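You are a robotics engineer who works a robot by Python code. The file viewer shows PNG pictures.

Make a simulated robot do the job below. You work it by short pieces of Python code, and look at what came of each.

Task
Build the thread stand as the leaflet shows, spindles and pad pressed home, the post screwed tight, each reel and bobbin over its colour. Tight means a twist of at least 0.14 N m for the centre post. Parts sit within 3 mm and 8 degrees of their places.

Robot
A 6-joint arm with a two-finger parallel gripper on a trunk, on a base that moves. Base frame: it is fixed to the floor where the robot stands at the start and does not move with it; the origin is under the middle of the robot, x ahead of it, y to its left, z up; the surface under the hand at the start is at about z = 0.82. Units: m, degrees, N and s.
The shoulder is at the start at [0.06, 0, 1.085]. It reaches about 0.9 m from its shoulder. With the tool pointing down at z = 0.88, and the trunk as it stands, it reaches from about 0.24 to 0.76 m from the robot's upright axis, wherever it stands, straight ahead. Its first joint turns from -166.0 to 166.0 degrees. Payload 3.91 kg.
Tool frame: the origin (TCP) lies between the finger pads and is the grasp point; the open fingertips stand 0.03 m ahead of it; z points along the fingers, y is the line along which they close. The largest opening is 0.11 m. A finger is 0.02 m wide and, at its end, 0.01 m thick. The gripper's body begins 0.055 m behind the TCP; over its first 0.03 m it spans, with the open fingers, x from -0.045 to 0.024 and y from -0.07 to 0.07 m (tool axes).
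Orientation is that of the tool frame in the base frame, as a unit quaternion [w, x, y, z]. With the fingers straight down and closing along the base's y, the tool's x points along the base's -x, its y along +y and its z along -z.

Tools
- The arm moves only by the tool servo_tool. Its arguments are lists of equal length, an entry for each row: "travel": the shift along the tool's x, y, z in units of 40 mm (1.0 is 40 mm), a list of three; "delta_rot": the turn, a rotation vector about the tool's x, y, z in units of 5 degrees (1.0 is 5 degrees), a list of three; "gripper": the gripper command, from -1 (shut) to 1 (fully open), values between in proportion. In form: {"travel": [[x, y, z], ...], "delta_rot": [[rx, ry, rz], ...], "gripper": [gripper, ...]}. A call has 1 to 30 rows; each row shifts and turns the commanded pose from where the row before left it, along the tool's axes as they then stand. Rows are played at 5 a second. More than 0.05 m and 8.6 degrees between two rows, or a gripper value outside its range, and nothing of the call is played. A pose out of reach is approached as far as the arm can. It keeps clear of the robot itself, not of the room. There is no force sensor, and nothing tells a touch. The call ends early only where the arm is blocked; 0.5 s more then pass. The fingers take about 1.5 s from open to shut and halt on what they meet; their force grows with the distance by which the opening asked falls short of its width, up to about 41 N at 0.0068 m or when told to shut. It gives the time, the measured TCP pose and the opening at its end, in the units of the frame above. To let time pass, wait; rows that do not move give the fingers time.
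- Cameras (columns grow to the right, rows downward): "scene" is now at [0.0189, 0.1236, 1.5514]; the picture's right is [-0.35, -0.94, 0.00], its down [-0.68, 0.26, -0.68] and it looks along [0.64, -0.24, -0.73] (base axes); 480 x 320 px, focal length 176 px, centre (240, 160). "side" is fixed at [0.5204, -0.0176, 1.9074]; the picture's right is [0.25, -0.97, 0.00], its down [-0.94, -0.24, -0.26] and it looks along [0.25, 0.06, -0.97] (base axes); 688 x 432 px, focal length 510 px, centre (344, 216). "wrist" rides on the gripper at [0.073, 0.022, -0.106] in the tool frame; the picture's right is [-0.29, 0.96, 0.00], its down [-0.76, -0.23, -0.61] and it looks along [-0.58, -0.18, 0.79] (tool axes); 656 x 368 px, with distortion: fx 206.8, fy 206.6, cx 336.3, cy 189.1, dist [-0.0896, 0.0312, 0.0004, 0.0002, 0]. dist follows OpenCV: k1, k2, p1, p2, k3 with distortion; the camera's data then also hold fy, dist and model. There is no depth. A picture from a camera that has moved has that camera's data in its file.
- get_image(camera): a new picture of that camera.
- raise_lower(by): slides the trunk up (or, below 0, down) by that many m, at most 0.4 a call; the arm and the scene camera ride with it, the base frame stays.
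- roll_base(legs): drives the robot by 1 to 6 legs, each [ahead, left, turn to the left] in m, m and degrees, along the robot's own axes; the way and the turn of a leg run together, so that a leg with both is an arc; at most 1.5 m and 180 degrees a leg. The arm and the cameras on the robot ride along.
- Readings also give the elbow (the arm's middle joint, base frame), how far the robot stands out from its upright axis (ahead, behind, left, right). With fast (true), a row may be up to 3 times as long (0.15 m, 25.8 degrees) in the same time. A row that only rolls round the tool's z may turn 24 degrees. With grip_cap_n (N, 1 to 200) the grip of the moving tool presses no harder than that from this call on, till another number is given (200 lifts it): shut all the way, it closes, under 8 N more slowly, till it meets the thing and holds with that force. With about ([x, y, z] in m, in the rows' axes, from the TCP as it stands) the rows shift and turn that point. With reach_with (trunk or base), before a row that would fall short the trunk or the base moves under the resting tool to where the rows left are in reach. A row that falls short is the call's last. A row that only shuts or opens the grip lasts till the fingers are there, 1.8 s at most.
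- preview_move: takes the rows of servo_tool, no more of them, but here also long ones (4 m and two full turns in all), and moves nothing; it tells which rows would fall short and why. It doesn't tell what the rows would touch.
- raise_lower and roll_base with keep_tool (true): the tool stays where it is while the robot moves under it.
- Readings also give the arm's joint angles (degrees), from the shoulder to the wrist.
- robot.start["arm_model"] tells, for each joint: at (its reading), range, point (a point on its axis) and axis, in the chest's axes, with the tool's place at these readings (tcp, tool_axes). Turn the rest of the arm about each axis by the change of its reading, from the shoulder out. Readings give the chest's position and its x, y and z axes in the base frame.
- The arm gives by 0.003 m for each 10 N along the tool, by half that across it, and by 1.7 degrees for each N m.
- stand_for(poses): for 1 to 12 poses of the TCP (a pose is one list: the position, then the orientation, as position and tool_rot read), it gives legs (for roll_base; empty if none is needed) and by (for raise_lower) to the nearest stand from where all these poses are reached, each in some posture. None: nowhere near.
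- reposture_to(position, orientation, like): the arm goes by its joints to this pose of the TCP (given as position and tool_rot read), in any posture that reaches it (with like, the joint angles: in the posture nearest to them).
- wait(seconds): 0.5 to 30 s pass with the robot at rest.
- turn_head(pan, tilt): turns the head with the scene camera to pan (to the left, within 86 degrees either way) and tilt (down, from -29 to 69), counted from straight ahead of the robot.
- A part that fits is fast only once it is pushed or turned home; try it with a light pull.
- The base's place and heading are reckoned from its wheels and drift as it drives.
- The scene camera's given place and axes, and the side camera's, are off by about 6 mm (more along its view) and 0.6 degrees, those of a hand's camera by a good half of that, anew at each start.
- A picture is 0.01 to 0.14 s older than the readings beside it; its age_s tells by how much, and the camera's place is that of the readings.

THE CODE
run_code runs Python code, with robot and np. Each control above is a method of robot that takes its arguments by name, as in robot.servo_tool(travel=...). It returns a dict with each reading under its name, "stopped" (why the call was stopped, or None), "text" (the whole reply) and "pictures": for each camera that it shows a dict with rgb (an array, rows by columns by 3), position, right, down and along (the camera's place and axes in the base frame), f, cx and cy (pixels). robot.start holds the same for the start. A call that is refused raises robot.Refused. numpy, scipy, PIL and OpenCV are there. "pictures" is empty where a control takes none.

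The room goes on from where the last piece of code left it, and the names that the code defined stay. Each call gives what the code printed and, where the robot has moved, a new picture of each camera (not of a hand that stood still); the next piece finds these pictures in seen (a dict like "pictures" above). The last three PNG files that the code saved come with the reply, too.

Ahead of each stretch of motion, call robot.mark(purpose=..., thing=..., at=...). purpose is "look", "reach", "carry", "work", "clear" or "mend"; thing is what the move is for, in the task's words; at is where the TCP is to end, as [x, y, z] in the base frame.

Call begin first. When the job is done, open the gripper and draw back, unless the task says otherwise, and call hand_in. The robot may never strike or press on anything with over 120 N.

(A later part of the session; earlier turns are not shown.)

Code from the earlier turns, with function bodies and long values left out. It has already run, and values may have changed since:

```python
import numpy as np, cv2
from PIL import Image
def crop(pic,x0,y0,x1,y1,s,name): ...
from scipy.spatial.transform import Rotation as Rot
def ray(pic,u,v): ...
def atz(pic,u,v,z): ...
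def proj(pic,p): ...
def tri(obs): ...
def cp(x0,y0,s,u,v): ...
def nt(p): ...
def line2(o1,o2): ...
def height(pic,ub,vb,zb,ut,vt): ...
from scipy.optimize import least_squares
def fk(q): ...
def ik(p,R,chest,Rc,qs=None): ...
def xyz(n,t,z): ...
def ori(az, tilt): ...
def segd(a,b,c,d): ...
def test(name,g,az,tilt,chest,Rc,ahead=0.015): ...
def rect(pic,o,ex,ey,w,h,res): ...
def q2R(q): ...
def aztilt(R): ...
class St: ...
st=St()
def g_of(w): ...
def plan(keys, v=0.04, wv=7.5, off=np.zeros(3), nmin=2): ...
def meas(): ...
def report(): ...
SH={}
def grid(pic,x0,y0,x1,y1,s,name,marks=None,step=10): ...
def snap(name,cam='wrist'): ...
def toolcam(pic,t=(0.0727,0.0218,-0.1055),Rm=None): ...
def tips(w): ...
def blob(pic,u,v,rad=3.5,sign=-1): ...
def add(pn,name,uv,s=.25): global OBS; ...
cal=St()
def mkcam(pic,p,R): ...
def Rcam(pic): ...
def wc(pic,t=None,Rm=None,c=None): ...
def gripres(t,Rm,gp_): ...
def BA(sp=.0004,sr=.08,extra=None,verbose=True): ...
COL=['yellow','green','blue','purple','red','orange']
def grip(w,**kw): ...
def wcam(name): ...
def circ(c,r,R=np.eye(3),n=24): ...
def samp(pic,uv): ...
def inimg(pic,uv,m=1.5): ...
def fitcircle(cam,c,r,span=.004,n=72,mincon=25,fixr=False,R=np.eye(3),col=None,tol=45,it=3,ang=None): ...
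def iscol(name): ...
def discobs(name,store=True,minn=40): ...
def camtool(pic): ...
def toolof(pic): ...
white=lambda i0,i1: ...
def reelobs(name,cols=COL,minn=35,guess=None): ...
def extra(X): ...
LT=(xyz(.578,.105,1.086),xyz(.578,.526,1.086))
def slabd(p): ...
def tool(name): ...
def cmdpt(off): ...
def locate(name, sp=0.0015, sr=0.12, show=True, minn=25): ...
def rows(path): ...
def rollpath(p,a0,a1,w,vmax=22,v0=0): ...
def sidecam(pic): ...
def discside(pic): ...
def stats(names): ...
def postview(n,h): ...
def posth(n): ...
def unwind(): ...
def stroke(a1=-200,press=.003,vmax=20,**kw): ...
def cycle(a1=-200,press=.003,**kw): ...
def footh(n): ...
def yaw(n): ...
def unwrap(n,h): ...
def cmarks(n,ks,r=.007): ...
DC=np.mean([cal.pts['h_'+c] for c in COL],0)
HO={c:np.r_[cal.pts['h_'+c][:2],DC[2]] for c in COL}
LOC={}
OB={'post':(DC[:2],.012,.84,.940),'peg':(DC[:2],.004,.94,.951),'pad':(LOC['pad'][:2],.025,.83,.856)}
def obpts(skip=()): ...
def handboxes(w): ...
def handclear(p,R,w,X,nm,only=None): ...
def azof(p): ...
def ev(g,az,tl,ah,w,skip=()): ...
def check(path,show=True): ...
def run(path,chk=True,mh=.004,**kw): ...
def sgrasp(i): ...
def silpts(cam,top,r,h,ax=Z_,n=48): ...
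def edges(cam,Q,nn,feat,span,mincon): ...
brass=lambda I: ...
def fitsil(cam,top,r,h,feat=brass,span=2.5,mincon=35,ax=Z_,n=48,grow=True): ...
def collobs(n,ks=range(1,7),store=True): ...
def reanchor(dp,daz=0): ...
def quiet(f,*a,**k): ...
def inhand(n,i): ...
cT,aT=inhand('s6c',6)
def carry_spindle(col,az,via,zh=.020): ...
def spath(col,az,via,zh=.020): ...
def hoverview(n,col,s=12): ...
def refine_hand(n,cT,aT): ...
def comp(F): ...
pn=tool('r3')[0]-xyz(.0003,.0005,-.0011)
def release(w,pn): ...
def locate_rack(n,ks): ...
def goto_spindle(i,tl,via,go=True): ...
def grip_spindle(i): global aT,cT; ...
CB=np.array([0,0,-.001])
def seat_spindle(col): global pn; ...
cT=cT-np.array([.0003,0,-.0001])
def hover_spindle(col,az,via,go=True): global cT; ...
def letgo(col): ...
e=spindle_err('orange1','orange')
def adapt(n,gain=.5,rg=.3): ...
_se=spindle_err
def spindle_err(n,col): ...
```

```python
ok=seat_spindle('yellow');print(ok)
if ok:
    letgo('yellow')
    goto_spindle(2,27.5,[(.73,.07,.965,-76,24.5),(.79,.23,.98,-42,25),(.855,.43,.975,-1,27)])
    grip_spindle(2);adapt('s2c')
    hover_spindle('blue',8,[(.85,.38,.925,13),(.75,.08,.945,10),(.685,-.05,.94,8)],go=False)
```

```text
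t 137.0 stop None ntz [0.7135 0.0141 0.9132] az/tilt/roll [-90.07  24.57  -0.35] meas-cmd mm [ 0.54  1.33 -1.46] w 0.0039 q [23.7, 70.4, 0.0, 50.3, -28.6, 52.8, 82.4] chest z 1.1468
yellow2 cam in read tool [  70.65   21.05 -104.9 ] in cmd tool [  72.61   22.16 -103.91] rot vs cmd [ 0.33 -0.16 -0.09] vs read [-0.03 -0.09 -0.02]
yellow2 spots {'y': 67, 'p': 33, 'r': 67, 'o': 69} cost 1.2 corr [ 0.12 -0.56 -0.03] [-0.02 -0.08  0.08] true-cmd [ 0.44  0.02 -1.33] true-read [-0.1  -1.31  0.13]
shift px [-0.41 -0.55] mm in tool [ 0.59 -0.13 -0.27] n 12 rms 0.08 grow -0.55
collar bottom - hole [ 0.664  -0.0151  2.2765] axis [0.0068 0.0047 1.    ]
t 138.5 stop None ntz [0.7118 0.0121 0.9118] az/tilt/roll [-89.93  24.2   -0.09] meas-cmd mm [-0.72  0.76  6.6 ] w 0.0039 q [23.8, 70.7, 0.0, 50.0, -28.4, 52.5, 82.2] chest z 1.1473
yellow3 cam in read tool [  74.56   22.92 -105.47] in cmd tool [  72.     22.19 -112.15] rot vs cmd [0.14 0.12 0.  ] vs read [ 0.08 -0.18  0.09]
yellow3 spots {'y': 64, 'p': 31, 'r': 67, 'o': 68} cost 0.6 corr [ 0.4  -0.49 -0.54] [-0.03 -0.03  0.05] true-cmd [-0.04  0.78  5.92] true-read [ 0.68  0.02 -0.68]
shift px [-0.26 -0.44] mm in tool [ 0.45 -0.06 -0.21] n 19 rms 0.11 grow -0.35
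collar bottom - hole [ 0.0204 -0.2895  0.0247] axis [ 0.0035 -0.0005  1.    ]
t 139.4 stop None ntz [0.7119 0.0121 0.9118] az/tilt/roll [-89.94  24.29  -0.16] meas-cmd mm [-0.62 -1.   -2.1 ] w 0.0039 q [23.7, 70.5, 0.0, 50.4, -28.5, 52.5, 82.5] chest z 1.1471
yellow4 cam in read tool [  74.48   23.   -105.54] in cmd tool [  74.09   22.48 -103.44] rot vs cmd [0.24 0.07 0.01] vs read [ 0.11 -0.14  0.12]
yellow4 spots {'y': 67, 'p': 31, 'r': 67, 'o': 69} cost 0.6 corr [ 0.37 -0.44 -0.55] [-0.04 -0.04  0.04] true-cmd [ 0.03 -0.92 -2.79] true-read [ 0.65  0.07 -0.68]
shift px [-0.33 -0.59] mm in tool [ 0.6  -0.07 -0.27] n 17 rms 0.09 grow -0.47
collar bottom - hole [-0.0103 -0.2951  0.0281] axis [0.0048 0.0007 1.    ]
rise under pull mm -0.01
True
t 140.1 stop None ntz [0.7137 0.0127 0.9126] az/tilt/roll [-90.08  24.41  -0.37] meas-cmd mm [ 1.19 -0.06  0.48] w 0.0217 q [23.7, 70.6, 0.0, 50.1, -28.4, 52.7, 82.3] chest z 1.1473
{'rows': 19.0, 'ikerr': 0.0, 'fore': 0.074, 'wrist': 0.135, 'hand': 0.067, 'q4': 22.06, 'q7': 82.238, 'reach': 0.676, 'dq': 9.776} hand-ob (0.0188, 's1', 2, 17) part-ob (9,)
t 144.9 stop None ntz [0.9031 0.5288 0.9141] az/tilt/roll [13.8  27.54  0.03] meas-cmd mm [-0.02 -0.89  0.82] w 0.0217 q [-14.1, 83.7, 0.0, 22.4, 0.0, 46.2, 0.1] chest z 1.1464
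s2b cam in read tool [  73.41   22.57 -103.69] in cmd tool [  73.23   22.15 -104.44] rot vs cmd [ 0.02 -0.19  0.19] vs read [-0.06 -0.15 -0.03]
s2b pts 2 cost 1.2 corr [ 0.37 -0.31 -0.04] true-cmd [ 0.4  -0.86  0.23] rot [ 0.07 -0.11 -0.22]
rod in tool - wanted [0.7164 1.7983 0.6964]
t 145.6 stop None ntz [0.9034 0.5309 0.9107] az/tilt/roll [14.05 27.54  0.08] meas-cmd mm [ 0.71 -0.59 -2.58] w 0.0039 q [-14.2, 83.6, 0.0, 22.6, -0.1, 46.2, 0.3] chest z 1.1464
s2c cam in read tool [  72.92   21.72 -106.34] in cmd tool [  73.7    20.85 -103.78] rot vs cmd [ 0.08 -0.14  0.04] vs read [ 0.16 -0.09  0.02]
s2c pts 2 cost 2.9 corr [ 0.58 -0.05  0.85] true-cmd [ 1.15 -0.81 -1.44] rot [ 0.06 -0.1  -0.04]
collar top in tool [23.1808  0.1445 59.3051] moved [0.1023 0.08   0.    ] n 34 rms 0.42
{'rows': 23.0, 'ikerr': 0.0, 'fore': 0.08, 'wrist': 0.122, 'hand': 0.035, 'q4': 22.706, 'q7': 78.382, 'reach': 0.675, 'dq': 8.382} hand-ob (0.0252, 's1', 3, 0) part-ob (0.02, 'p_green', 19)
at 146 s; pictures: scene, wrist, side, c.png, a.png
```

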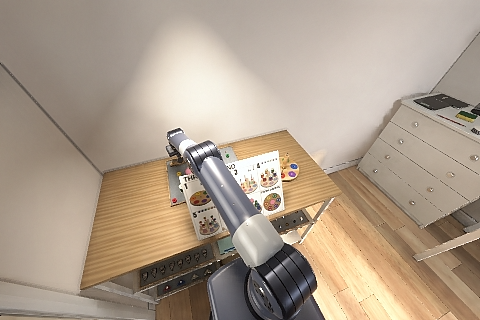

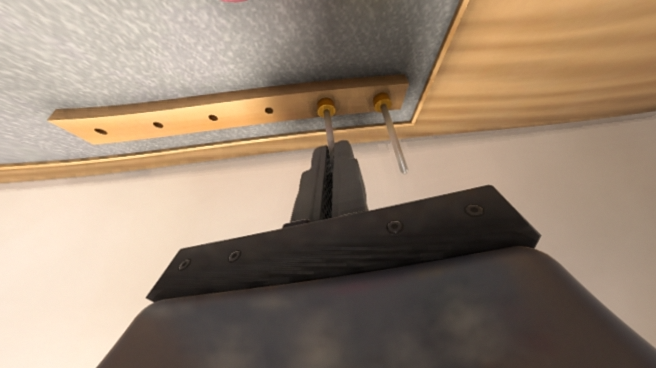

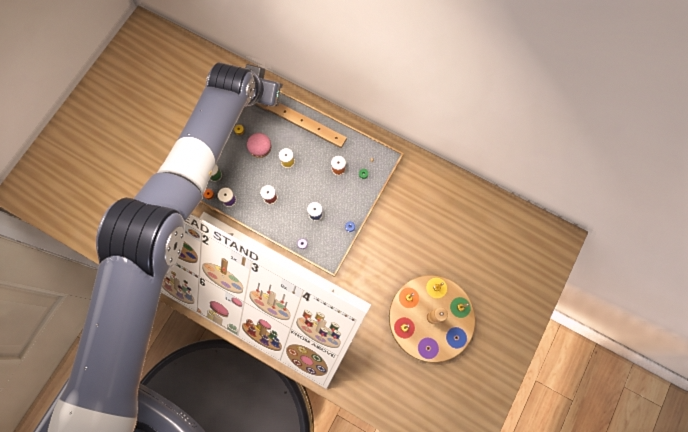

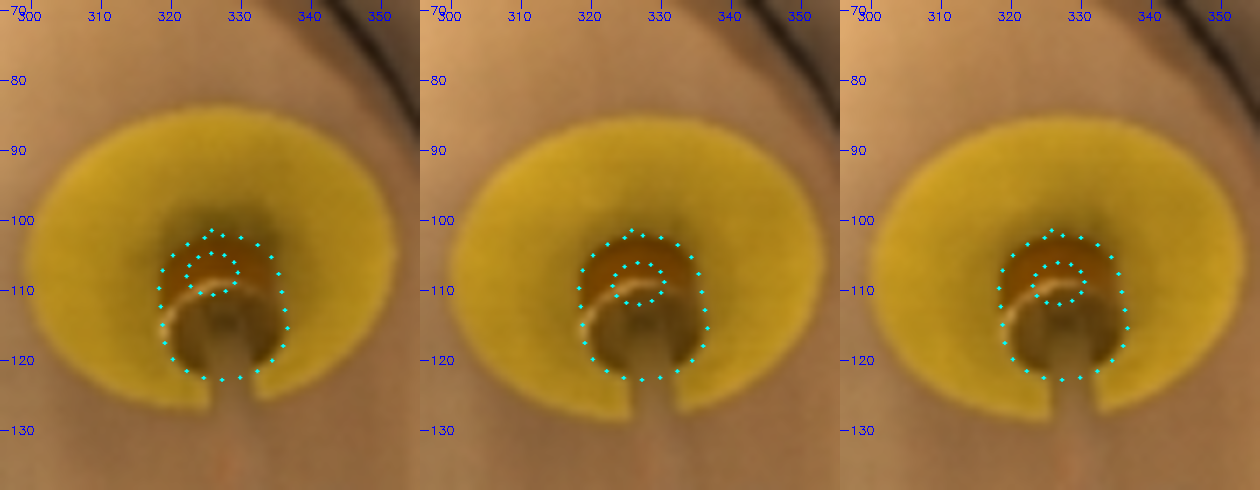

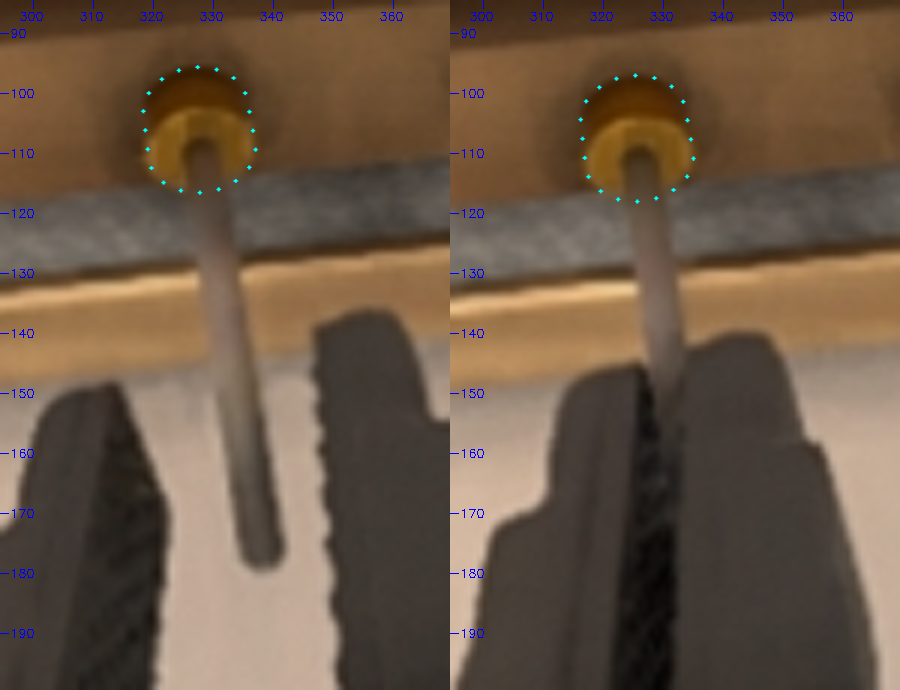

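```python
hover_spindle('blue',8,[(.85,.38,.925,13),(.75,.08,.945,10),(.685,-.05,.94,8)])
e=spindle_err('blue1','blue');print(nt(e)*1000)
if np.linalg.norm(e[:2])<.004: ok=seat_spindle('blue');print(ok)
```

```text
{'rows': 23.0, 'ikerr': 0.0, 'fore': 0.08, 'wrist': 0.122, 'hand': 0.035, 'q4': 22.706, 'q7': 78.382, 'reach': 0.675, 'dq': 8.382} hand-ob (0.0252, 's1', 3, 0) part-ob (0.02, 'p_green', 19)
t 151.3 stop None ntz [ 0.6338 -0.0741  0.9316] az/tilt/roll [ 7.77 27.57 -0.03] meas-cmd mm [-0.07  1.76 -0.98] w 0.0038 q [48.3, 64.6, 0.0, 60.4, 33.6, 44.0, -78.5] chest z 1.1467
blue1 cam in read tool [  72.59   21.74 -104.37] in cmd tool [  72.95   23.97 -103.28] rot vs cmd [ 0.16 -0.12  0.25] vs read [ 0.03 -0.04  0.06]
blue1 spots {'b': 61, 'p': 45, 'r': 44, 'o': 69} cost 0.3 corr [-0.29 -0.68 -0.21] [-0.03 -0.    0.05] true-cmd [-0.14  1.04 -1.48] true-read [-0.07 -0.72 -0.5 ]
shift px [-0.2  -1.13] mm in tool [ 1.02  0.19 -0.53] n 41 rms 0.28 grow -0.04
collar bottom - hole [-0.4761  1.0282 19.5364] axis [-0.0001  0.0016  1.    ]
[-0.3805  0.8121 11.5364]
t 152.8 stop None ntz [ 0.6335 -0.0766  0.9158] az/tilt/roll [ 7.77 27.57 -0.03] meas-cmd mm [-0.65 -0.5  -0.15] w 0.0038 q [48.4, 66.5, 0.0, 59.7, 34.3, 43.0, -79.6] chest z 1.1466
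blue2 cam in read tool [  73.15   21.88 -104.43] in cmd tool [  73.93   21.83 -104.5 ] rot vs cmd [ 0.05 -0.12  0.14] vs read [-0.06 -0.05  0.01]
blue2 spots {'b': 67, 'p': 51, 'r': 51, 'o': 69} cost 0.5 corr [ 0.54  0.63 -0.48] [-0.05  0.01  0.06] true-cmd [-0.07  0.19 -0.98] true-read [ 0.59  0.69 -0.84]
shift px [-0.2  -0.09] mm in tool [ 0.13 -0.12 -0.07] n 44 rms 0.34 grow 0.00
collar bottom - hole [-0.1025 -0.1003  3.3985] axis [0.0001 0.0016 1.    ]
t 154.3 stop None ntz [ 0.6323 -0.0753  0.9123] az/tilt/roll [ 7.91 27.57  0.05] meas-cmd mm [-3.41  0.58  6.43] w 0.0038 q [48.3, 67.0, 0.0, 59.3, 34.3, 43.0, -79.5] chest z 1.1467
blue3 cam in read tool [  70.93   22.01 -105.26] in cmd tool [  70.99   23.05 -112.41] rot vs cmd [ 0.08 -0.09  0.18] vs read [ 0.12 -0.02  0.13]
blue3 spots {'b': 68, 'p': 51, 'r': 47, 'o': 47} cost 0.4 corr [ 0.83 -0.55 -0.54] [-0.03  0.    0.03] true-cmd [-2.03  0.05  6.12] true-read [ 1.38 -0.53 -0.32]
shift px [-0.01  1.08] mm in tool [-0.93 -0.34  0.49] n 39 rms 0.34 grow -0.17
collar bottom - hole [-0.5145  0.1037  0.4152] axis [0.0005 0.0005 1.    ]
t 155.2 stop None ntz [ 0.6324 -0.0753  0.9123] az/tilt/roll [ 8.04 27.45  0.13] meas-cmd mm [-1.37  0.77 -2.42] w 0.0038 q [48.4, 66.7, 0.0, 59.7, 34.3, 42.9, -79.6] chest z 1.1471
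blue4 cam in read tool [  70.92   22.27 -105.19] in cmd tool [  73.07   22.88 -103.74] rot vs cmd [ 0.02 -0.03  0.18] vs read [ 0.19 -0.08  0.21]
blue4 spots {'b': 66, 'p': 52, 'r': 53, 'o': 70} cost 0.4 corr [ 0.87 -0.51 -0.6 ] [-0.04  0.01 -0.02] true-cmd [ 0.07  0.3  -2.78] true-read [ 1.44 -0.48 -0.36]
shift px [-0.1   1.01] mm in tool [-0.84 -0.38  0.44] n 39 rms 0.34 grow -0.16
collar bottom - hole [-0.4477  0.1406  0.3649] axis [ 0.0021 -0.0002  1.    ]
rise under pull mm -0.04
True
at 155 s; pictures: scene, wrist, side, b.png, c.png
```

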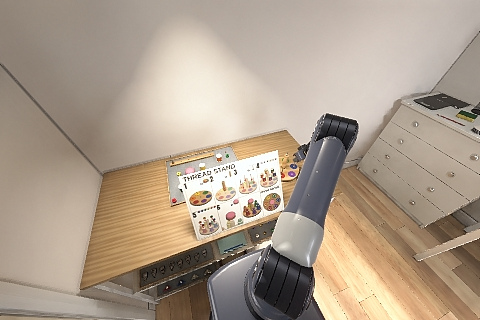

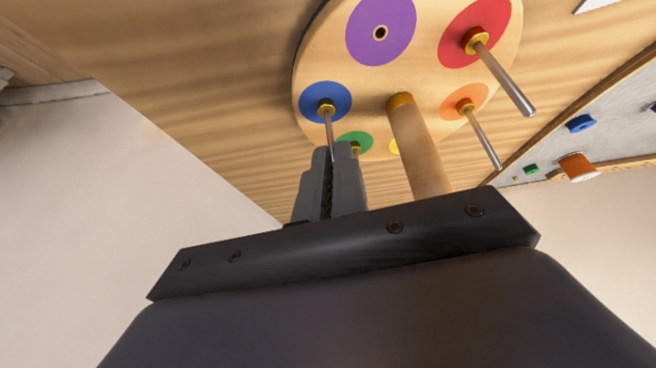

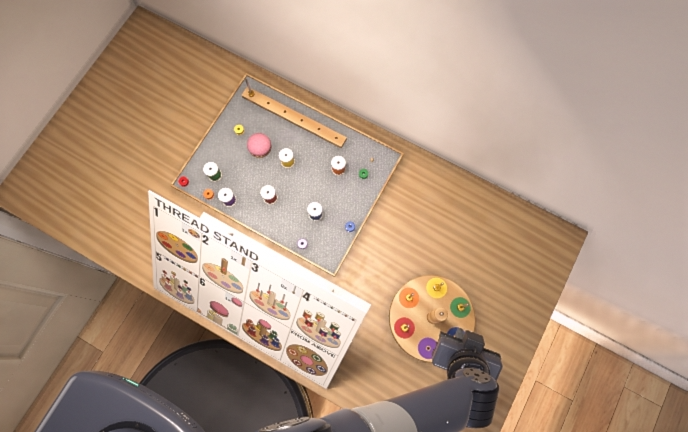

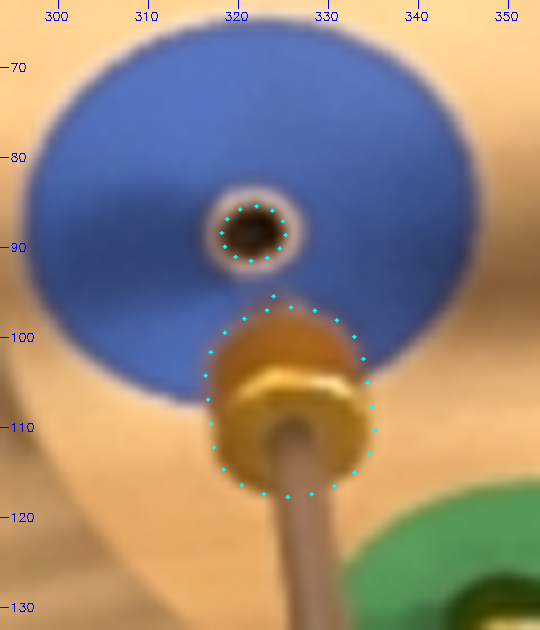

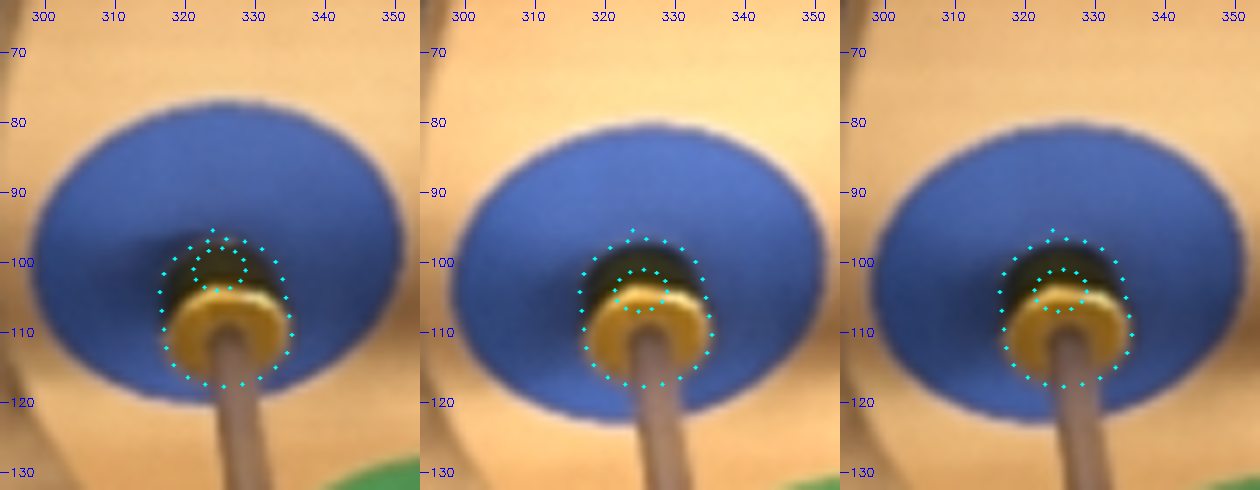

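```python
letgo('blue')
goto_spindle(1,31,[(.655,-.07,.975,8,27.5),(.75,.05,1.0,11,28),(.84,.40,.98,15,30)])
grip_spindle(1);adapt('s1c')
hover_spindle('purple',15,[(.85,.42,.93,16),(.745,.08,.975,20),(.65,-.02,.98,18),(.602,-.033,.94,15)],go=False)
```

```text
t 155.9 stop None ntz [ 0.6342 -0.0769  0.912 ] az/tilt/roll [ 8.07 27.45  0.24] meas-cmd mm [-0.03 -0.8  -0.98] w 0.0216 q [48.4, 66.9, 0.0, 59.3, 34.1, 43.2, -79.3] chest z 1.1474
{'rows': 24.0, 'ikerr': 0.0, 'fore': 0.066, 'wrist': 0.131, 'hand': 0.046, 'q4': 21.012, 'q7': 79.496, 'reach': 0.677, 'dq': 10.768} hand-ob (0.024, 'post', 2, 2) part-ob (9,)
t 161.8 stop None ntz [0.9033 0.5745 0.9132] az/tilt/roll [17.19 30.99 -0.18] meas-cmd mm [0.5  0.41 0.43] w 0.0216 q [-17.3, 84.6, 0.0, 21.3, -0.2, 43.1, 0.1] chest z 1.1469
s1b cam in read tool [  72.16   20.94 -105.36] in cmd tool [  71.44   21.36 -105.37] rot vs cmd [ 0.27  0.06 -0.08] vs read [0.11 0.04 0.  ]
s1b pts 1 cost 1.6 corr [ 0.58 -0.31  0.57] true-cmd [ 1.33 -0.2   1.03] rot [-0.23 -0.05 -0.04]
rod in tool - wanted [1.9664 1.5069 0.8261]
t 162.5 stop None ntz [0.8998 0.5752 0.9131] az/tilt/roll [17.19 30.85 -0.18] meas-cmd mm [-0.92  0.13  1.35] w 0.0041 q [-17.5, 84.0, 0.0, 22.6, -0.4, 42.5, 0.3] chest z 1.1469
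s1c cam in read tool [  71.25   21.38 -104.95] in cmd tool [  71.03   21.96 -106.66] rot vs cmd [ 0.24  0.07 -0.07] vs read [ 0.08 -0.08  0.01]
s1c pts 1 cost 1.4 corr [ 0.52 -0.32  0.52] true-cmd [ 0.16 -0.22  2.02] rot [-0.24  0.03 -0.04]
collar top in tool [24.7023 -0.0591 61.089 ] moved [-0.1385  0.037   0.    ] n 40 rms 0.31
{'rows': 25.0, 'ikerr': 0.0, 'fore': 0.075, 'wrist': 0.126, 'hand': 0.035, 'q4': 23.464, 'q7': 98.787, 'reach': 0.673, 'dq': 8.563} hand-ob (0.0361, 'post', 2, 23) part-ob (0.0165, 'peg', 20)
at 163 s; pictures: scene, wrist, side, a.png
```

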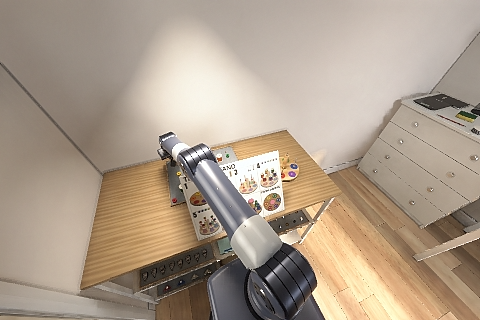

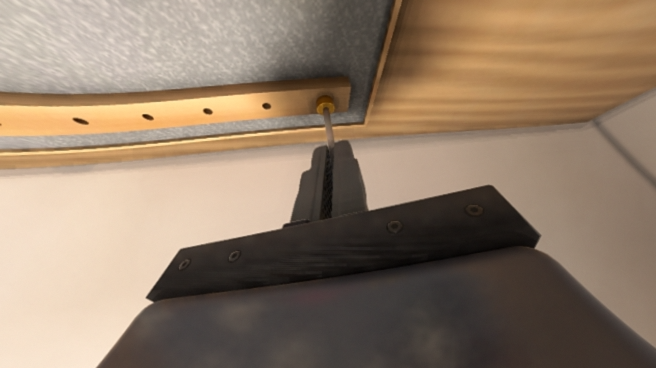

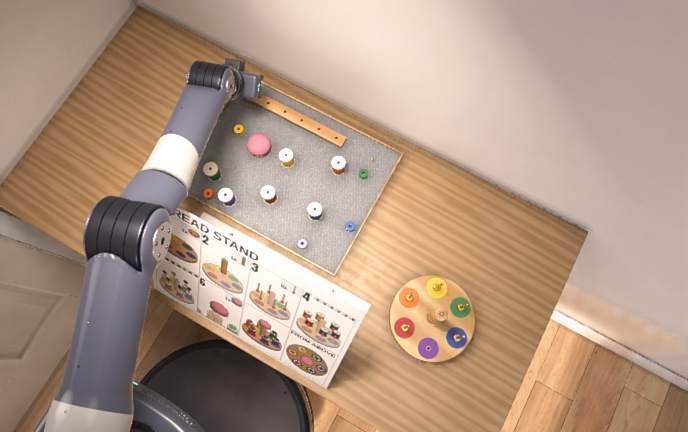

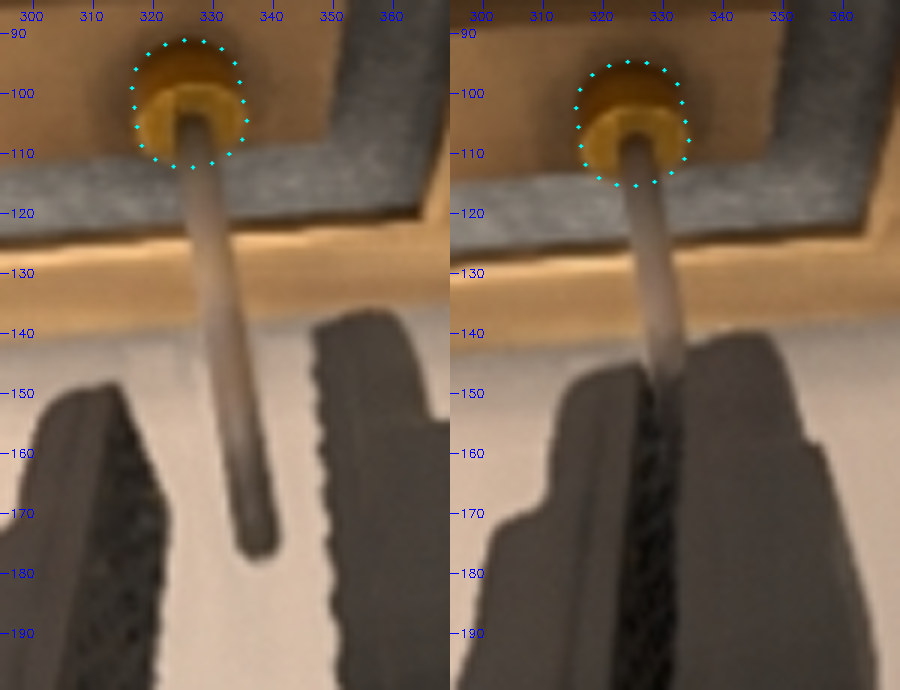

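```python
hover_spindle('purple',15,[(.85,.42,.93,16),(.745,.08,.98,20),(.648,-.022,.988,18),(.599,-.034,.945,15)])
e=spindle_err('purple1','purple');print(nt(e)*1000)
if np.linalg.norm(e[:2])<.004: ok=seat_spindle('purple');print(ok)
```

```text
{'rows': 25.0, 'ikerr': 0.0, 'fore': 0.075, 'wrist': 0.129, 'hand': 0.037, 'q4': 23.469, 'q7': 98.787, 'reach': 0.673, 'dq': 8.687} hand-ob (0.0361, 'post', 2, 23) part-ob (0.0253, 'peg', 20)
t 168.4 stop None ntz [ 0.5838 -0.0339  0.9318] az/tilt/roll [15.36 30.96  0.09] meas-cmd mm [-0.76  1.99 -2.55] w 0.004 q [51.1, 58.8, 0.0, 74.7, 44.6, 42.4, -99.1] chest z 1.1464
purple1 cam in read tool [  72.06   21.46 -106.05] in cmd tool [  73.59   22.77 -104.12] rot vs cmd [-0.1  -0.07 -0.11] vs read [ 0.16 -0.11  0.16]
purple1 spots {'y': 26, 'b': 65, 'p': 61, 'r': 68, 'o': 61} cost 1.4 corr [ 1.49 -0.72  0.08] [-0.04 -0.01  0.09] true-cmd [ 0.9   1.03 -2.13] true-read [ 1.66 -0.96  0.43]
shift px [-0.05 -0.37] mm in tool [ 0.33  0.08 -0.2 ] n 42 rms 0.19 grow -0.39
collar bottom - hole [ 0.7511  1.1272 18.8777] axis [-0.001  -0.0046  1.    ]
[ 0.6074  0.9313 10.8778]
t 169.9 stop None ntz [ 0.5822 -0.0363  0.9176] az/tilt/roll [15.33 30.96 -0.02] meas-cmd mm [-2.26  0.02 -0.65] w 0.004 q [51.4, 60.6, 0.0, 74.3, 45.7, 41.5, -100.9] chest z 1.1464
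purple2 cam in read tool [  72.54   22.59 -104.64] in cmd tool [  74.76   22.77 -105.29] rot vs cmd [-0.04 -0.16 -0.04] vs read [ 0.06 -0.19  0.17]
purple2 spots {'y': 26, 'b': 63, 'p': 64, 'r': 68, 'o': 64} cost 1.3 corr [ 1.51 -0.52 -0.29] [-0.02  0.01  0.09] true-cmd [-0.57 -0.29 -1.03] true-read [ 1.69 -0.31 -0.38]
shift px [-0.08 -0.33] mm in tool [ 0.31  0.04 -0.19] n 44 rms 0.21 grow -0.36
collar bottom - hole [-0.83   -0.6534  3.8746] axis [-0.0016 -0.0041  1.    ]
t 171.4 stop None ntz [ 0.5837 -0.0346  0.9133] az/tilt/roll [15.33 30.96 -0.02] meas-cmd mm [-2.84  0.93  5.46] w 0.004 q [51.2, 61.3, 0.0, 73.9, 45.9, 41.2, -101.0] chest z 1.1472
purple3 cam in read tool [  72.26   20.79 -104.59] in cmd tool [  71.6    21.99 -110.64] rot vs cmd [-0.04 -0.06 -0.13] vs read [ 0.05 -0.1   0.07]
purple3 spots {'y': 26, 'b': 62, 'p': 67, 'r': 68, 'o': 60} cost 1.1 corr [ 0.96 -0.92 -0.13] [-0.05  0.03  0.04] true-cmd [-1.48 -0.3   5.21] true-read [ 1.35 -1.23 -0.25]
shift px [0.04 0.33] mm in tool [-0.3  -0.07  0.18] n 44 rms 0.18 grow -0.39
collar bottom - hole [ 0.284   0.0672 -0.306 ] axis [-0.0007 -0.0028  1.    ]
t 172.3 stop None ntz [ 0.5837 -0.0347  0.9133] az/tilt/roll [15.36 30.96  0.09] meas-cmd mm [-0.8   1.38 -2.44] w 0.004 q [51.3, 61.2, 0.0, 74.0, 45.8, 41.3, -101.0] chest z 1.1462
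purple4 cam in read tool [  72.67   20.56 -105.26] in cmd tool [  74.28   21.5  -103.5 ] rot vs cmd [-0.2  -0.03 -0.12] vs read [ 0.   -0.07  0.06]
purple4 spots {'y': 26, 'b': 62, 'p': 67, 'r': 60, 'o': 51} cost 1.6 corr [ 1.19 -0.84 -0.24] [-0.05  0.02  0.05] true-cmd [ 0.57  0.13 -2.71] true-read [ 1.37 -1.25 -0.26]
shift px [-0.01  0.33] mm in tool [-0.29 -0.11  0.17] n 43 rms 0.19 grow -0.39
collar bottom - hole [ 0.2688  0.12   -0.3229] axis [ 0.     -0.0049  1.    ]
rise under pull mm -0.01
True
at 172 s; pictures: scene, wrist, side, b.png, c.png
```

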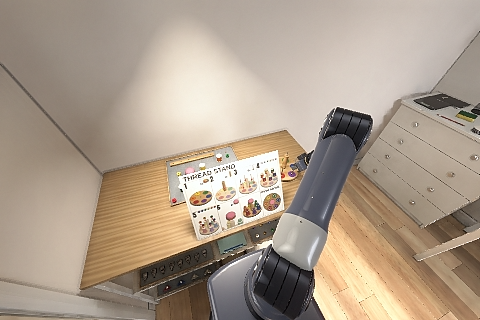

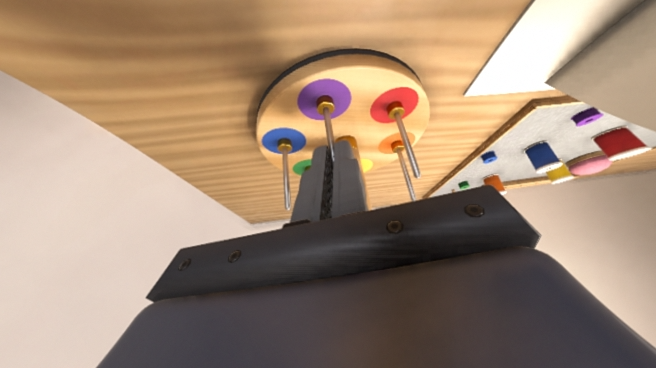

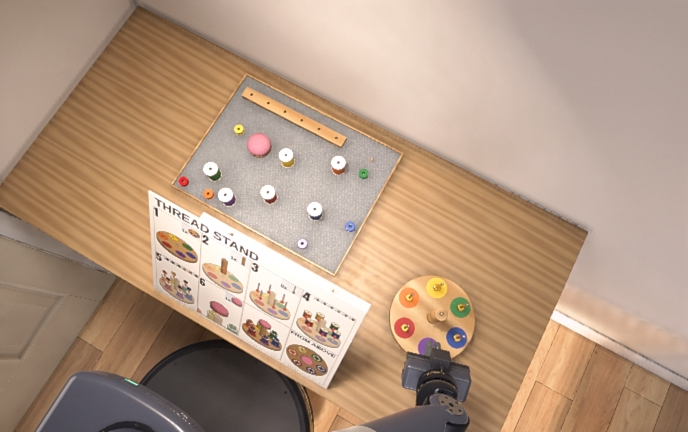

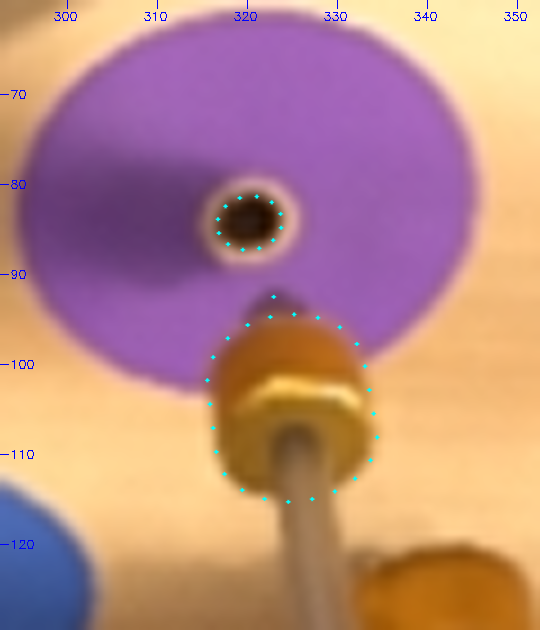

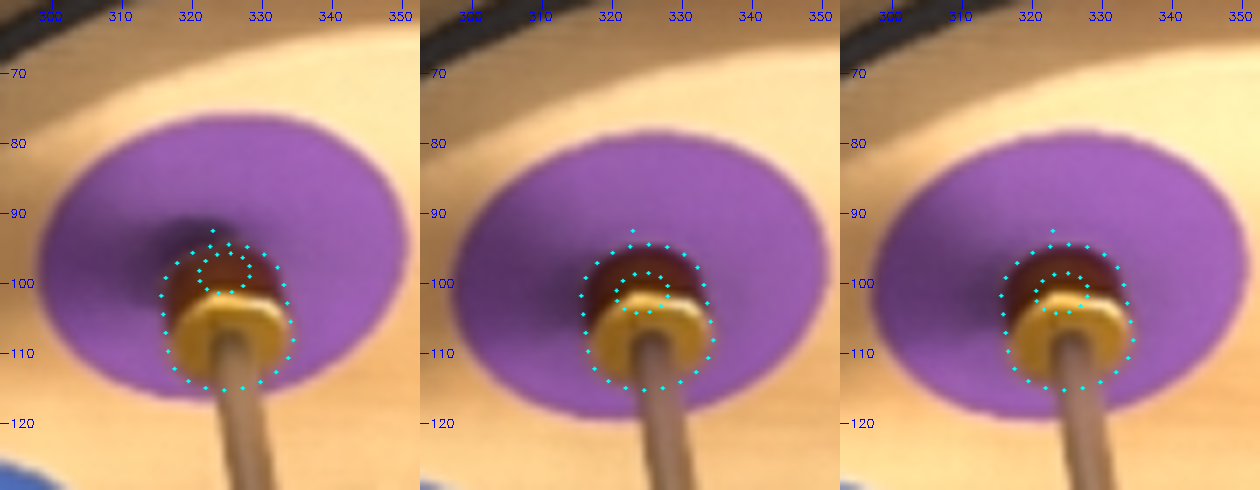

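```python
OB['p_purple']=(HO['purple'][:2],.003,.84,.91)
ch=np.array(st.r['chest position']);ch[2]=1.146
print('peg height',height(wcam('blue1'),*proj(wcam('blue1'),DC),DC[2],*proj(wcam('blue1'),DC+[0,0,.111])))
for n in('r1',): grid(SH[n],225,195,280,235,14,'a.png',proj(wcam(n),np.vstack([circ(DC+[0,0,.0997],.012),DC+np.array([[0,0,z] for z in(.104,.108,.110,.112)])])),step=5)
print('PICK reels')
for c,tl,azs in[('blue',0,(0,-30)),('red',0,(0,20)),('green',0,(0,20)),('yellow',0,(0,)),('orange',8,(-3,)),('purple',0,(16,60,90)),('purple',-8,(16,))]:
    g=np.r_[LOC['r_'+c][:2],.8615]
    for az in azs: print(c,*ev(g,az,tl,.022,.052,['r_'+c]))
print('PLACE reels')
for c,tl in[('blue',0),('red',0),('green',0),('yellow',0),('orange',8),('purple',0)]:
    g=np.r_[HO[c][:2],.880]
    for az in(-90,-60,-30,0,30,60): print(c,*ev(g,az,tl,.022,.046))
```

```text
peg height 0.951268846359441
PICK reels
blue az    0 tl   0 e 0.0 q4  59 q5    0 q7   -3 reach 0.580 fore 0.095 wrist 0.156 leaf 0.093 (0.0351, 'b_blue', 0)
blue az  -30 tl   0 e 0.0 q4  59 q5    0 q7   27 reach 0.580 fore 0.095 wrist 0.156 leaf 0.098 (0.0392, 'b_blue', 0)
red az    0 tl   0 e 0.0 q4  62 q5    0 q7    7 reach 0.568 fore 0.090 wrist 0.141 leaf 0.040 (0.0396, 'r_purple', 3)
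red az   20 tl   0 e 0.0 q4  62 q5    0 q7  -13 reach 0.568 fore 0.090 wrist 0.141 leaf 0.035 (0.0356, 'r_purple', 3)
green az    0 tl   0 e 0.0 q4  57 q5    0 q7   21 reach 0.588 fore 0.078 wrist 0.129 leaf 0.080 (0.0173, 'r_purple', 0)
green az   20 tl   0 e 0.0 q4  57 q5    0 q7    1 reach 0.588 fore 0.078 wrist 0.129 leaf 0.068 (0.0251, 'b_red', 2)
yellow az    0 tl   0 e 0.0 q4  30 q5    0 q7    7 reach 0.660 fore 0.085 wrist 0.233 leaf 0.130 (0.01, 'pad', 2)
orange az   -3 tl   8 e 0.0 q4  29 q5   -0 q7    1 reach 0.664 fore 0.083 wrist 0.240 leaf 0.171 (0.0167, 'b_green', 0)
purple az   16 tl   0 e 0.0 q4  71 q5    0 q7    0 reach 0.536 fore 0.066 wrist 0.092 leaf 0.026 (0.0133, 'b_orange', 2)
purple az   60 tl   0 e 0.0 q4  71 q5    0 q7  -44 reach 0.536 fore 0.066 wrist 0.092 leaf 0.010 (0.0189, 'b_orange', 2)
purple az   90 tl   0 e 0.0 q4  71 q5    0 q7  -74 reach 0.536 fore 0.066 wrist 0.092 leaf 0.022 (0.0315, 'b_orange', 2)
purple az   16 tl  -8 e 0.0 q4  62 q5    0 q7    0 reach 0.568 fore 0.078 wrist 0.121 leaf 0.033 (0.0121, 'b_orange', 2)
PLACE reels
blue az  -90 tl   0 e 0.0 q4  39 q5    0 q7   49 reach 0.639 fore 0.128 wrist 0.190 leaf 0.126 (0.0195, 'p_green', 3)
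blue az  -60 tl   0 e 0.0 q4  39 q5    0 q7   19 reach 0.639 fore 0.128 wrist 0.190 leaf 0.108 (0.0192, 'peg', 4)
blue az  -30 tl   0 e 0.0 q4  39 q5    0 q7  -11 reach 0.639 fore 0.128 wrist 0.190 leaf 0.105 (0.006, 'peg', 4)
blue az    0 tl   0 e 0.0 q4  39 q5    0 q7  -41 reach 0.639 fore 0.128 wrist 0.190 leaf 0.126 (0.006, 'peg', 4)
blue az   30 tl   0 e 0.0 q4  39 q5    0 q7  -71 reach 0.639 fore 0.128 wrist 0.190 leaf 0.134 (0.006, 'peg', 4)
blue az   60 tl   0 e 0.0 q4  39 q5    0 q7 -101 reach 0.639 fore 0.128 wrist 0.190 leaf 0.119 (0.0126, 'peg', 4)
red az  -90 tl   0 e 0.0 q4  67 q5    0 q7   55 reach 0.550 fore 0.076 wrist 0.083 leaf 0.048 (0.006, 'peg', 4)
red az  -60 tl   0 e 0.0 q4  67 q5    0 q7   25 reach 0.550 fore 0.076 wrist 0.083 leaf 0.024 (0.0118, 'peg', 4)
red az  -30 tl   0 e 0.0 q4  67 q5    0 q7   -5 reach 0.550 fore 0.076 wrist 0.083 leaf 0.011 (0.0141, 'peg', 4)
red az    0 tl   0 e 0.0 q4  67 q5    0 q7  -35 reach 0.550 fore 0.076 wrist 0.083 leaf 0.041 (0.006, 'peg', 4)
red az   30 tl   0 e 0.0 q4  67 q5    0 q7  -65 reach 0.550 fore 0.076 wrist 0.083 leaf 0.031 (0.006, 'peg', 4)
red az   60 tl   0 e 0.0 q4  67 q5    0 q7  -95 reach 0.550 fore 0.076 wrist 0.083 leaf 0.031 (0.006, 'peg', 4)
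green az  -90 tl   0 e 0.0 q4  24 q5    0 q7   54 reach 0.673 fore 0.092 wrist 0.201 leaf 0.155 (0.0149, 'peg', 4)
green az  -60 tl   0 e 0.0 q4  24 q5    0 q7   24 reach 0.673 fore 0.092 wrist 0.201 leaf 0.130 (0.0194, 'p_blue', 1)
green az  -30 tl   0 e 0.0 q4  24 q5    0 q7   -6 reach 0.673 fore 0.092 wrist 0.201 leaf 0.120 (0.0196, 'p_yellow', 3)
green az    0 tl   0 e 0.0 q4  24 q5    0 q7  -36 reach 0.673 fore 0.092 wrist 0.201 leaf 0.136 (0.0191, 'peg', 4)
green az   30 tl   0 e 0.0 q4  24 q5    0 q7  -66 reach 0.673 fore 0.092 wrist 0.201 leaf 0.144 (0.006, 'peg', 4)
green az   60 tl   0 e 0.0 q4  24 q5    0 q7  -96 reach 0.673 fore 0.092 wrist 0.201 leaf 0.139 (0.006, 'peg', 4)
yellow az  -90 tl   0 e 0.0 q4  35 q5    0 q7   59 reach 0.650 fore 0.082 wrist 0.167 leaf 0.117 (0.006, 'peg', 4)
yellow az  -60 tl   0 e 0.0 q4  35 q5    0 q7   29 reach 0.650 fore 0.082 wrist 0.167 leaf 0.116 (0.006, 'peg', 4)
yellow az  -30 tl   0 e 0.0 q4  35 q5    0 q7   -1 reach 0.650 fore 0.082 wrist 0.167 leaf 0.093 (0.0158, 'peg', 4)
yellow az    0 tl   0 e 0.0 q4  35 q5    0 q7  -31 reach 0.650 fore 0.082 wrist 0.167 leaf 0.095 (0.0196, 'p_green', 1)
yellow az   30 tl   0 e 0.0 q4  35 q5    0 q7  -61 reach 0.650 fore 0.082 wrist 0.167 leaf 0.115 (0.0202, 'p_orange', 3)
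yellow az   60 tl   0 e 0.0 q4  35 q5    0 q7  -91 reach 0.650 fore 0.082 wrist 0.167 leaf 0.124 (0.0198, 'post', 4)
orange az  -90 tl   8 e 0.0 q4  61 q5   -9 q7   68 reach 0.574 fore 0.070 wrist 0.093 leaf 0.058 (0.0211, 'p_orange', 3)
orange az  -60 tl   8 e 0.0 q4  64 q5   -6 q7   35 reach 0.562 fore 0.063 wrist 0.081 leaf 0.051 (0.0142, 'peg', 4)
orange az  -30 tl   8 e 0.0 q4  65 q5    0 q7   -0 reach 0.558 fore 0.061 wrist 0.076 leaf 0.038 (0.009, 'peg', 4)
orange az    0 tl   8 e 0.0 q4  64 q5    6 q7  -36 reach 0.563 fore 0.066 wrist 0.083 leaf 0.032 (0.0044, 'peg', 4)
orange az   30 tl   8 e 0.0 q4  61 q5    9 q7  -69 reach 0.574 fore 0.075 wrist 0.097 leaf 0.057 (0.0037, 'peg', 4)
orange az   60 tl   8 e 0.0 q4  56 q5    9 q7  -98 reach 0.590 fore 0.081 wrist 0.111 leaf 0.072 (0.0179, 'post', 4)
purple az  -90 tl   0 e 0.0 q4  60 q5    0 q7   49 reach 0.577 fore 0.121 wrist 0.139 leaf 0.069 (0.006, 'peg', 4)
purple az  -60 tl   0 e 0.0 q4  60 q5    0 q7   19 reach 0.577 fore 0.121 wrist 0.139 leaf 0.053 (0.006, 'peg', 4)
purple az  -30 tl   0 e 0.0 q4  60 q5    0 q7  -11 reach 0.577 fore 0.121 wrist 0.139 leaf 0.056 (0.006, 'peg', 4)
purple az    0 tl   0 e 0.0 q4  60 q5    0 q7  -41 reach 0.577 fore 0.121 wrist 0.139 leaf 0.070 (0.0117, 'peg', 4)
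purple az   30 tl   0 e 0.0 q4  60 q5    0 q7  -71 reach 0.577 fore 0.121 wrist 0.139 leaf 0.077 (0.0132, 'peg', 4)
purple az   60 tl   0 e 0.0 q4  60 q5    0 q7 -101 reach 0.577 fore 0.121 wrist 0.139 leaf 0.065 (0.006, 'peg', 4)
at 172 s; pictures: a.png
```

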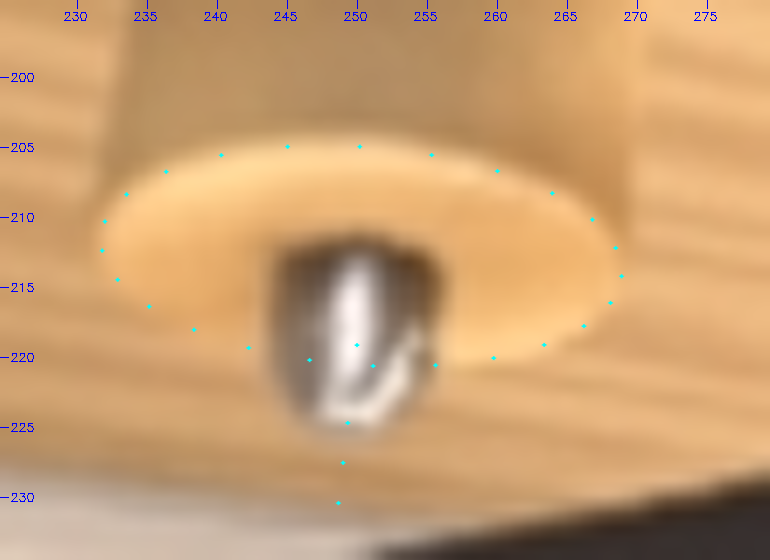

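```python
OB['peg']=(DC[:2],.004,.94,.9485)
LP=[]
for u in np.linspace(0,1,40):
    for t in np.linspace(.105,.526,44): LP.append(xyz(.426+.152*u,t,.828+.258*u))
for t in(.188,.439):
    for u in np.linspace(0,1,40): LP.append(xyz(.606-.03*u,t,.828+.25*u))
LP=np.array(LP);LN=['leaf']*len(LP)
def check(path,show=True):
    ch=np.array(st.r['chest position']);ch[2]=min(ch[2],1.146);Rc=np.array(st.r['chest axes']).T;q=np.array(st.r['joint angles']);out=[];X,nm=obpts(st.skip);hc=(9,);pc=(9,);lc=(9,)
    pp=(st.p,st.az,st.tilt,st.w)
    for i,(p,az,tl,w) in enumerate(path):
        R=ori(az,tl);qn,e,J=ik(p,R,ch,Rc,q);dq=np.abs(qn-q).max();q=qn
        out.append([e,segd(J[4],J[5],*LT),segd(J[5],p-R[:,2]*.1,*LT),q[3],abs(q[6]),np.linalg.norm(J[5]-J[1]),dq])
        for u in(.33,.66,1):
            pu=pp[0]+(p-pp[0])*u;Ru=ori(pp[1]+(az-pp[1])*u,pp[2]+(tl-pp[2])*u);ww=max(pp[3]+(w-pp[3])*u,st.held['w'] if st.held else 0)
            h=handclear(pu,Ru,ww,X,nm)
            if h[0]<hc[0]:hc=(*h,i)
            h=handclear(pu,Ru,ww,LP,LN)
            if h[0]<lc[0]:lc=(*h,i)
            if st.held:
                b=pu+Ru@st.held['bot'];dz=np.maximum(b[2]-X[:,2],0)+np.maximum(X[:,2]-b[2]-st.held['h'],0);d=np.hypot(np.maximum(np.linalg.norm(X[:,:2]-b[:2],axis=1)-st.held['r'],0),dz);j=d.argmin()
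                if d[j]<pc[0]:pc=(round(float(d[j]),4),nm[j],i)
        pp=(p,az,tl,w)
    o=np.array(out);res=dict(rows=len(path),ikerr=o[:,0].max(),fore=o[:,1].min(),wrist=o[:,2].min(),q4=o[:,3].min(),q7=o[:,4].max(),reach=o[:,5].max(),dq=o[:,6].max())
    if show: print({k:round(float(v),3) for k,v in res.items()},'leaf',lc,'hand-ob',hc,'part-ob',pc)
    res['hc']=hc[0];res['pc']=pc[0];res['hand']=lc[0]
    return res
def occmask(cam,p,R,w,extra_=()):
    m=np.zeros(cam['rgb'].shape[:2],np.uint8)
    def fill(Pp):
        Pp=Pp[(Pp-cam['position'])@cam['along']>.012]
        if len(Pp)<3: return
        d=Pp-cam['position'];Pp=Pp[np.hypot(d@cam['right'],d@cam['down'])/(d@cam['along'])<2.6]
        if len(Pp)<3: return
        cv2.fillConvexPoly(m,cv2.convexHull(np.round(np.clip(proj(cam,Pp),-2000,2000)).astype(np.int32)),1)
    for k,(c,r,z0,z1) in list(OB.items())+list(extra_):
        if np.linalg.norm(c-DC[:2])<.1:
            zs=np.linspace(z0,z1,4)
            for a,b in zip(zs,zs[1:]): fill(np.vstack([circ(np.r_[c,a],r),circ(np.r_[c,b],r)]))
            if k[:2]=='p_': fill(np.vstack([circ(np.r_[c,.84],.007),circ(np.r_[c,.849],.007)]))
    for a,b in handboxes(w)[:4]: fill(np.array([p+R@np.array([x,y,z]) for x in(a[0],b[0]) for y in(a[1],b[1]) for z in(a[2],b[2])]))
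    cv2.fillPoly(m,[np.array([[181,247],[490,184],[541,235],[656,368],[90,368],[145,297]])],1)
    return cv2.dilate(m,np.ones((5,5),np.uint8))
def unproj(cam,U,z):
    K=np.array([[cam['f'],0,cam['cx']],[0,cam['fy'],cam['cy']],[0,0,1.]])
    return cv2.undistortPointsIter(np.array(U,float)[:,None],K,np.array(cam['dist'],float),None,None,(3,100,1e-10))[:,0]
def locate2(name,extra_=(),sp=.0008,sr=.09,draw=None):
    pic=SH[name];cal.cor.pop(name,None);n=120;a=np.linspace(0,2*np.pi,n,endpoint=False);D=np.c_[np.cos(a),np.sin(a),0*a];r0=.02128
    for it,span in enumerate((.0035,.0025,.0022)):
        cam=wcam(name);p,R=tool(name);m=occmask(cam,p,R,pic['w'],extra_);U=[];Cn=[];cnt={}
        for c in COL:
            s=np.linspace(-span,span,33);Pp=cal.pts['h_'+c]+D[:,None]*(r0+s)[None,:,None];uv=proj(cam,Pp.reshape(-1,3)).reshape(n,33,2)
            ok=inimg(cam,uv).all(1);ui=np.clip(np.round(uv).astype(int),0,[655,367]);ok&=~m[ui[...,1],ui[...,0]].any(1)
            I=samp(cam,uv);i0=I[:,:4].mean(1);i1=I[:,-4:].mean(1);dv=i1-i0;con=np.linalg.norm(dv,axis=1);ok&=(con>18)&iscol2(c)(i0,i1)
            t=np.einsum('nkc,nc->nk',I-i0[:,None],dv)/np.maximum(con,1e-6)[:,None]**2;k=0
            for j in np.where(ok)[0]:
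                x=np.where((t[j,:-1]<.5)&(t[j,1:]>=.5))[0]
                if len(x): x=x[np.argmin(abs(x-16))];f=(.5-t[j,x])/(t[j,x+1]-t[j,x]);U.append(uv[j,x]*(1-f)+uv[j,x+1]*f);Cn.append(cal.pts['h_'+c]);k+=1
            cnt[c[0]]=k
        U=np.array(U);Cn=np.array(Cn);xy=np.c_[unproj(cam,U,0),np.ones(len(U))]
        def f(c):
            cm=wc(pic,c=c);d=xy@np.array([cm['right'],cm['down'],cm['along']]);Q=cm['position']+d*((Cn[:,2]-cm['position'][2])/d[:,2])[:,None]
            return np.r_[(np.linalg.norm(Q-Cn,axis=1)-r0)/.0004,c[:3]/sp,c[3:]/np.radians(sr)]
        r=least_squares(f,cal.cor.get(name,np.zeros(6)),x_scale=1e-3,loss='soft_l1',f_scale=1);cal.cor[name]=r.x
    p,R=tool(name);sdv=np.sqrt(np.diag(np.linalg.inv(r.jac.T@r.jac)))
    print(name,cnt,'rms %.2f'%(np.sqrt(np.mean(r.fun[:-6]**2))*.4),'corr',np.round(nt(r.x[:3])*1000,2),np.round(np.degrees(r.x[3:]),2),'sd',np.round(sdv[:3]*1000,2),'true-cmd',np.round(nt(p-pic['cp'])*1000,2))
    pic['edges']=U
    return p,R
def iscol2(name):
    hh=dict(yellow=(40,64),green=(95,165),blue=(205,245),purple=(262,310),red=(338,372),orange=(14,36))[name]
    def f(i0,i1):
        H=lambda i:cv2.cvtColor(np.clip(i,0,255).astype(np.float32)[None]/255,cv2.COLOR_RGB2HSV)[0]
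        a,b=H(i0),H(i1);h=a[:,0].copy()
        if name=='red':h[h<30]+=360
        return (h>hh[0])&(h<hh[1])&(a[:,1]>.3)&(b[:,0]>18)&(b[:,0]<55)&(b[:,1]>.12)&(b[:,2]>.3)
    return f
for n in('purple4','blue4','yellow4'):
    a=tool(n)[0];b=locate2(n)[0];print(nt(b-a)*1000)
ROFF=np.array([0,0,.022])
def reachpath(k,z,az,tl,w,via,off,first=None,app=None):
    g=np.r_[LOC[k][:2],z]-CB;g0=cmdpt(off)
    keys=([(g0+first,st.az,st.tilt,st.w)] if first is not None else [])+[(xyz(*v[:3]),v[3],v[4],st.w+(w-st.w)*min(1,(i+1)/2)) for i,v in enumerate(via)]
    keys+=[(g+(np.array([0,0,.04]) if app is None else app),az,tl,w),(g,az,tl,w)]
    return plan(keys,off=off,wv=8)
letgo('purple')
st.skip=('r_blue','p_purple')
path=reachpath('r_blue',.8615,-10,0,.052,[(.61,-.025,.97,15,24),(.70,.06,.985,8,12),(.742,.22,.945,-4,2)],ROFF,first=-st.R[:,2]*.02+[0,0,.012])
robot.mark(purpose="reach",thing="blue reel",at=path[-1][0].tolist());run(path)
snap('rb_a')['contact']=True
grid(SH['rb_a'],230,70,440,240,6,'a.png',proj(wcam('rb_a'),np.vstack([circ(LOC['r_blue'],.016),circ(LOC['r_blue']-[0,0,.04],.016)])))
```

```text
purple4 {'y': 36, 'g': 13, 'b': 95, 'p': 105, 'r': 87, 'o': 52} rms 0.12 corr [ 1.19 -0.76 -0.29] [-0.09  0.03  0.  ] sd [0.08 0.09 0.1 ] true-cmd [ 0.57  0.21 -2.76]
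[-0.0065  0.0777 -0.051 ]
blue4 {'y': 25, 'g': 61, 'b': 108, 'p': 76, 'r': 83, 'o': 101} rms 0.11 corr [ 0.96 -0.43 -0.7 ] [-0.05 -0.01  0.02] sd [0.09 0.07 0.1 ] true-cmd [ 0.16  0.37 -2.88]
[ 0.0886  0.0753 -0.0945]
yellow4 {'y': 108, 'g': 0, 'b': 8, 'p': 59, 'r': 87, 'o': 108} rms 0.11 corr [ 0.36 -0.52 -0.75] [-0.08  0.04  0.02] sd [0.07 0.11 0.12] true-cmd [ 0.02 -1.01 -2.99]
[-0.0072 -0.0853 -0.2061]
t 173.0 stop None ntz [ 0.5853 -0.036   0.9124] az/tilt/roll [14.92 30.85  0.21] meas-cmd mm [ 0.37 -0.09 -1.65] w 0.0217 q [51.2, 61.2, 0.0, 74.0, 45.8, 41.0, -100.6] chest z 1.1463
{'rows': 16.0, 'ikerr': 0.0, 'fore': 0.096, 'wrist': 0.106, 'q4': 55.65, 'q7': 100.531, 'reach': 0.591, 'dq': 14.906} leaf (0.0044, 'leaf', 6, 6) hand-ob (0.0217, 'peg', 0, 4) part-ob (9,)
Traceback (most recent call last):
  File "code55", line 89, in <module>
    robot.mark(purpose="reach",thing="blue reel",at=path[-1][0].tolist());run(path)
                                                                          ~~~^^^^^^
  File "code34", line 24, in run
    c=check(path);assert c['ikerr']<.002 and c['fore']>.052 and c['wrist']>.055 and c['hand']>.012 and c['hc']>mh and c['pc']>.005,'unsafe path'
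                         ^^^^^^^^^^^^^^^^^^^^^^^^^^^^^^^^^^^^^^^^^^^^^^^^^^^^^^^^^^^^^^^^^^^^^^^^^^^^^^^^^^^^^^^^^^^^^^^^^^^^^^^^^
AssertionError: unsafe path
at 173 s; pictures: scene, wrist, side
```

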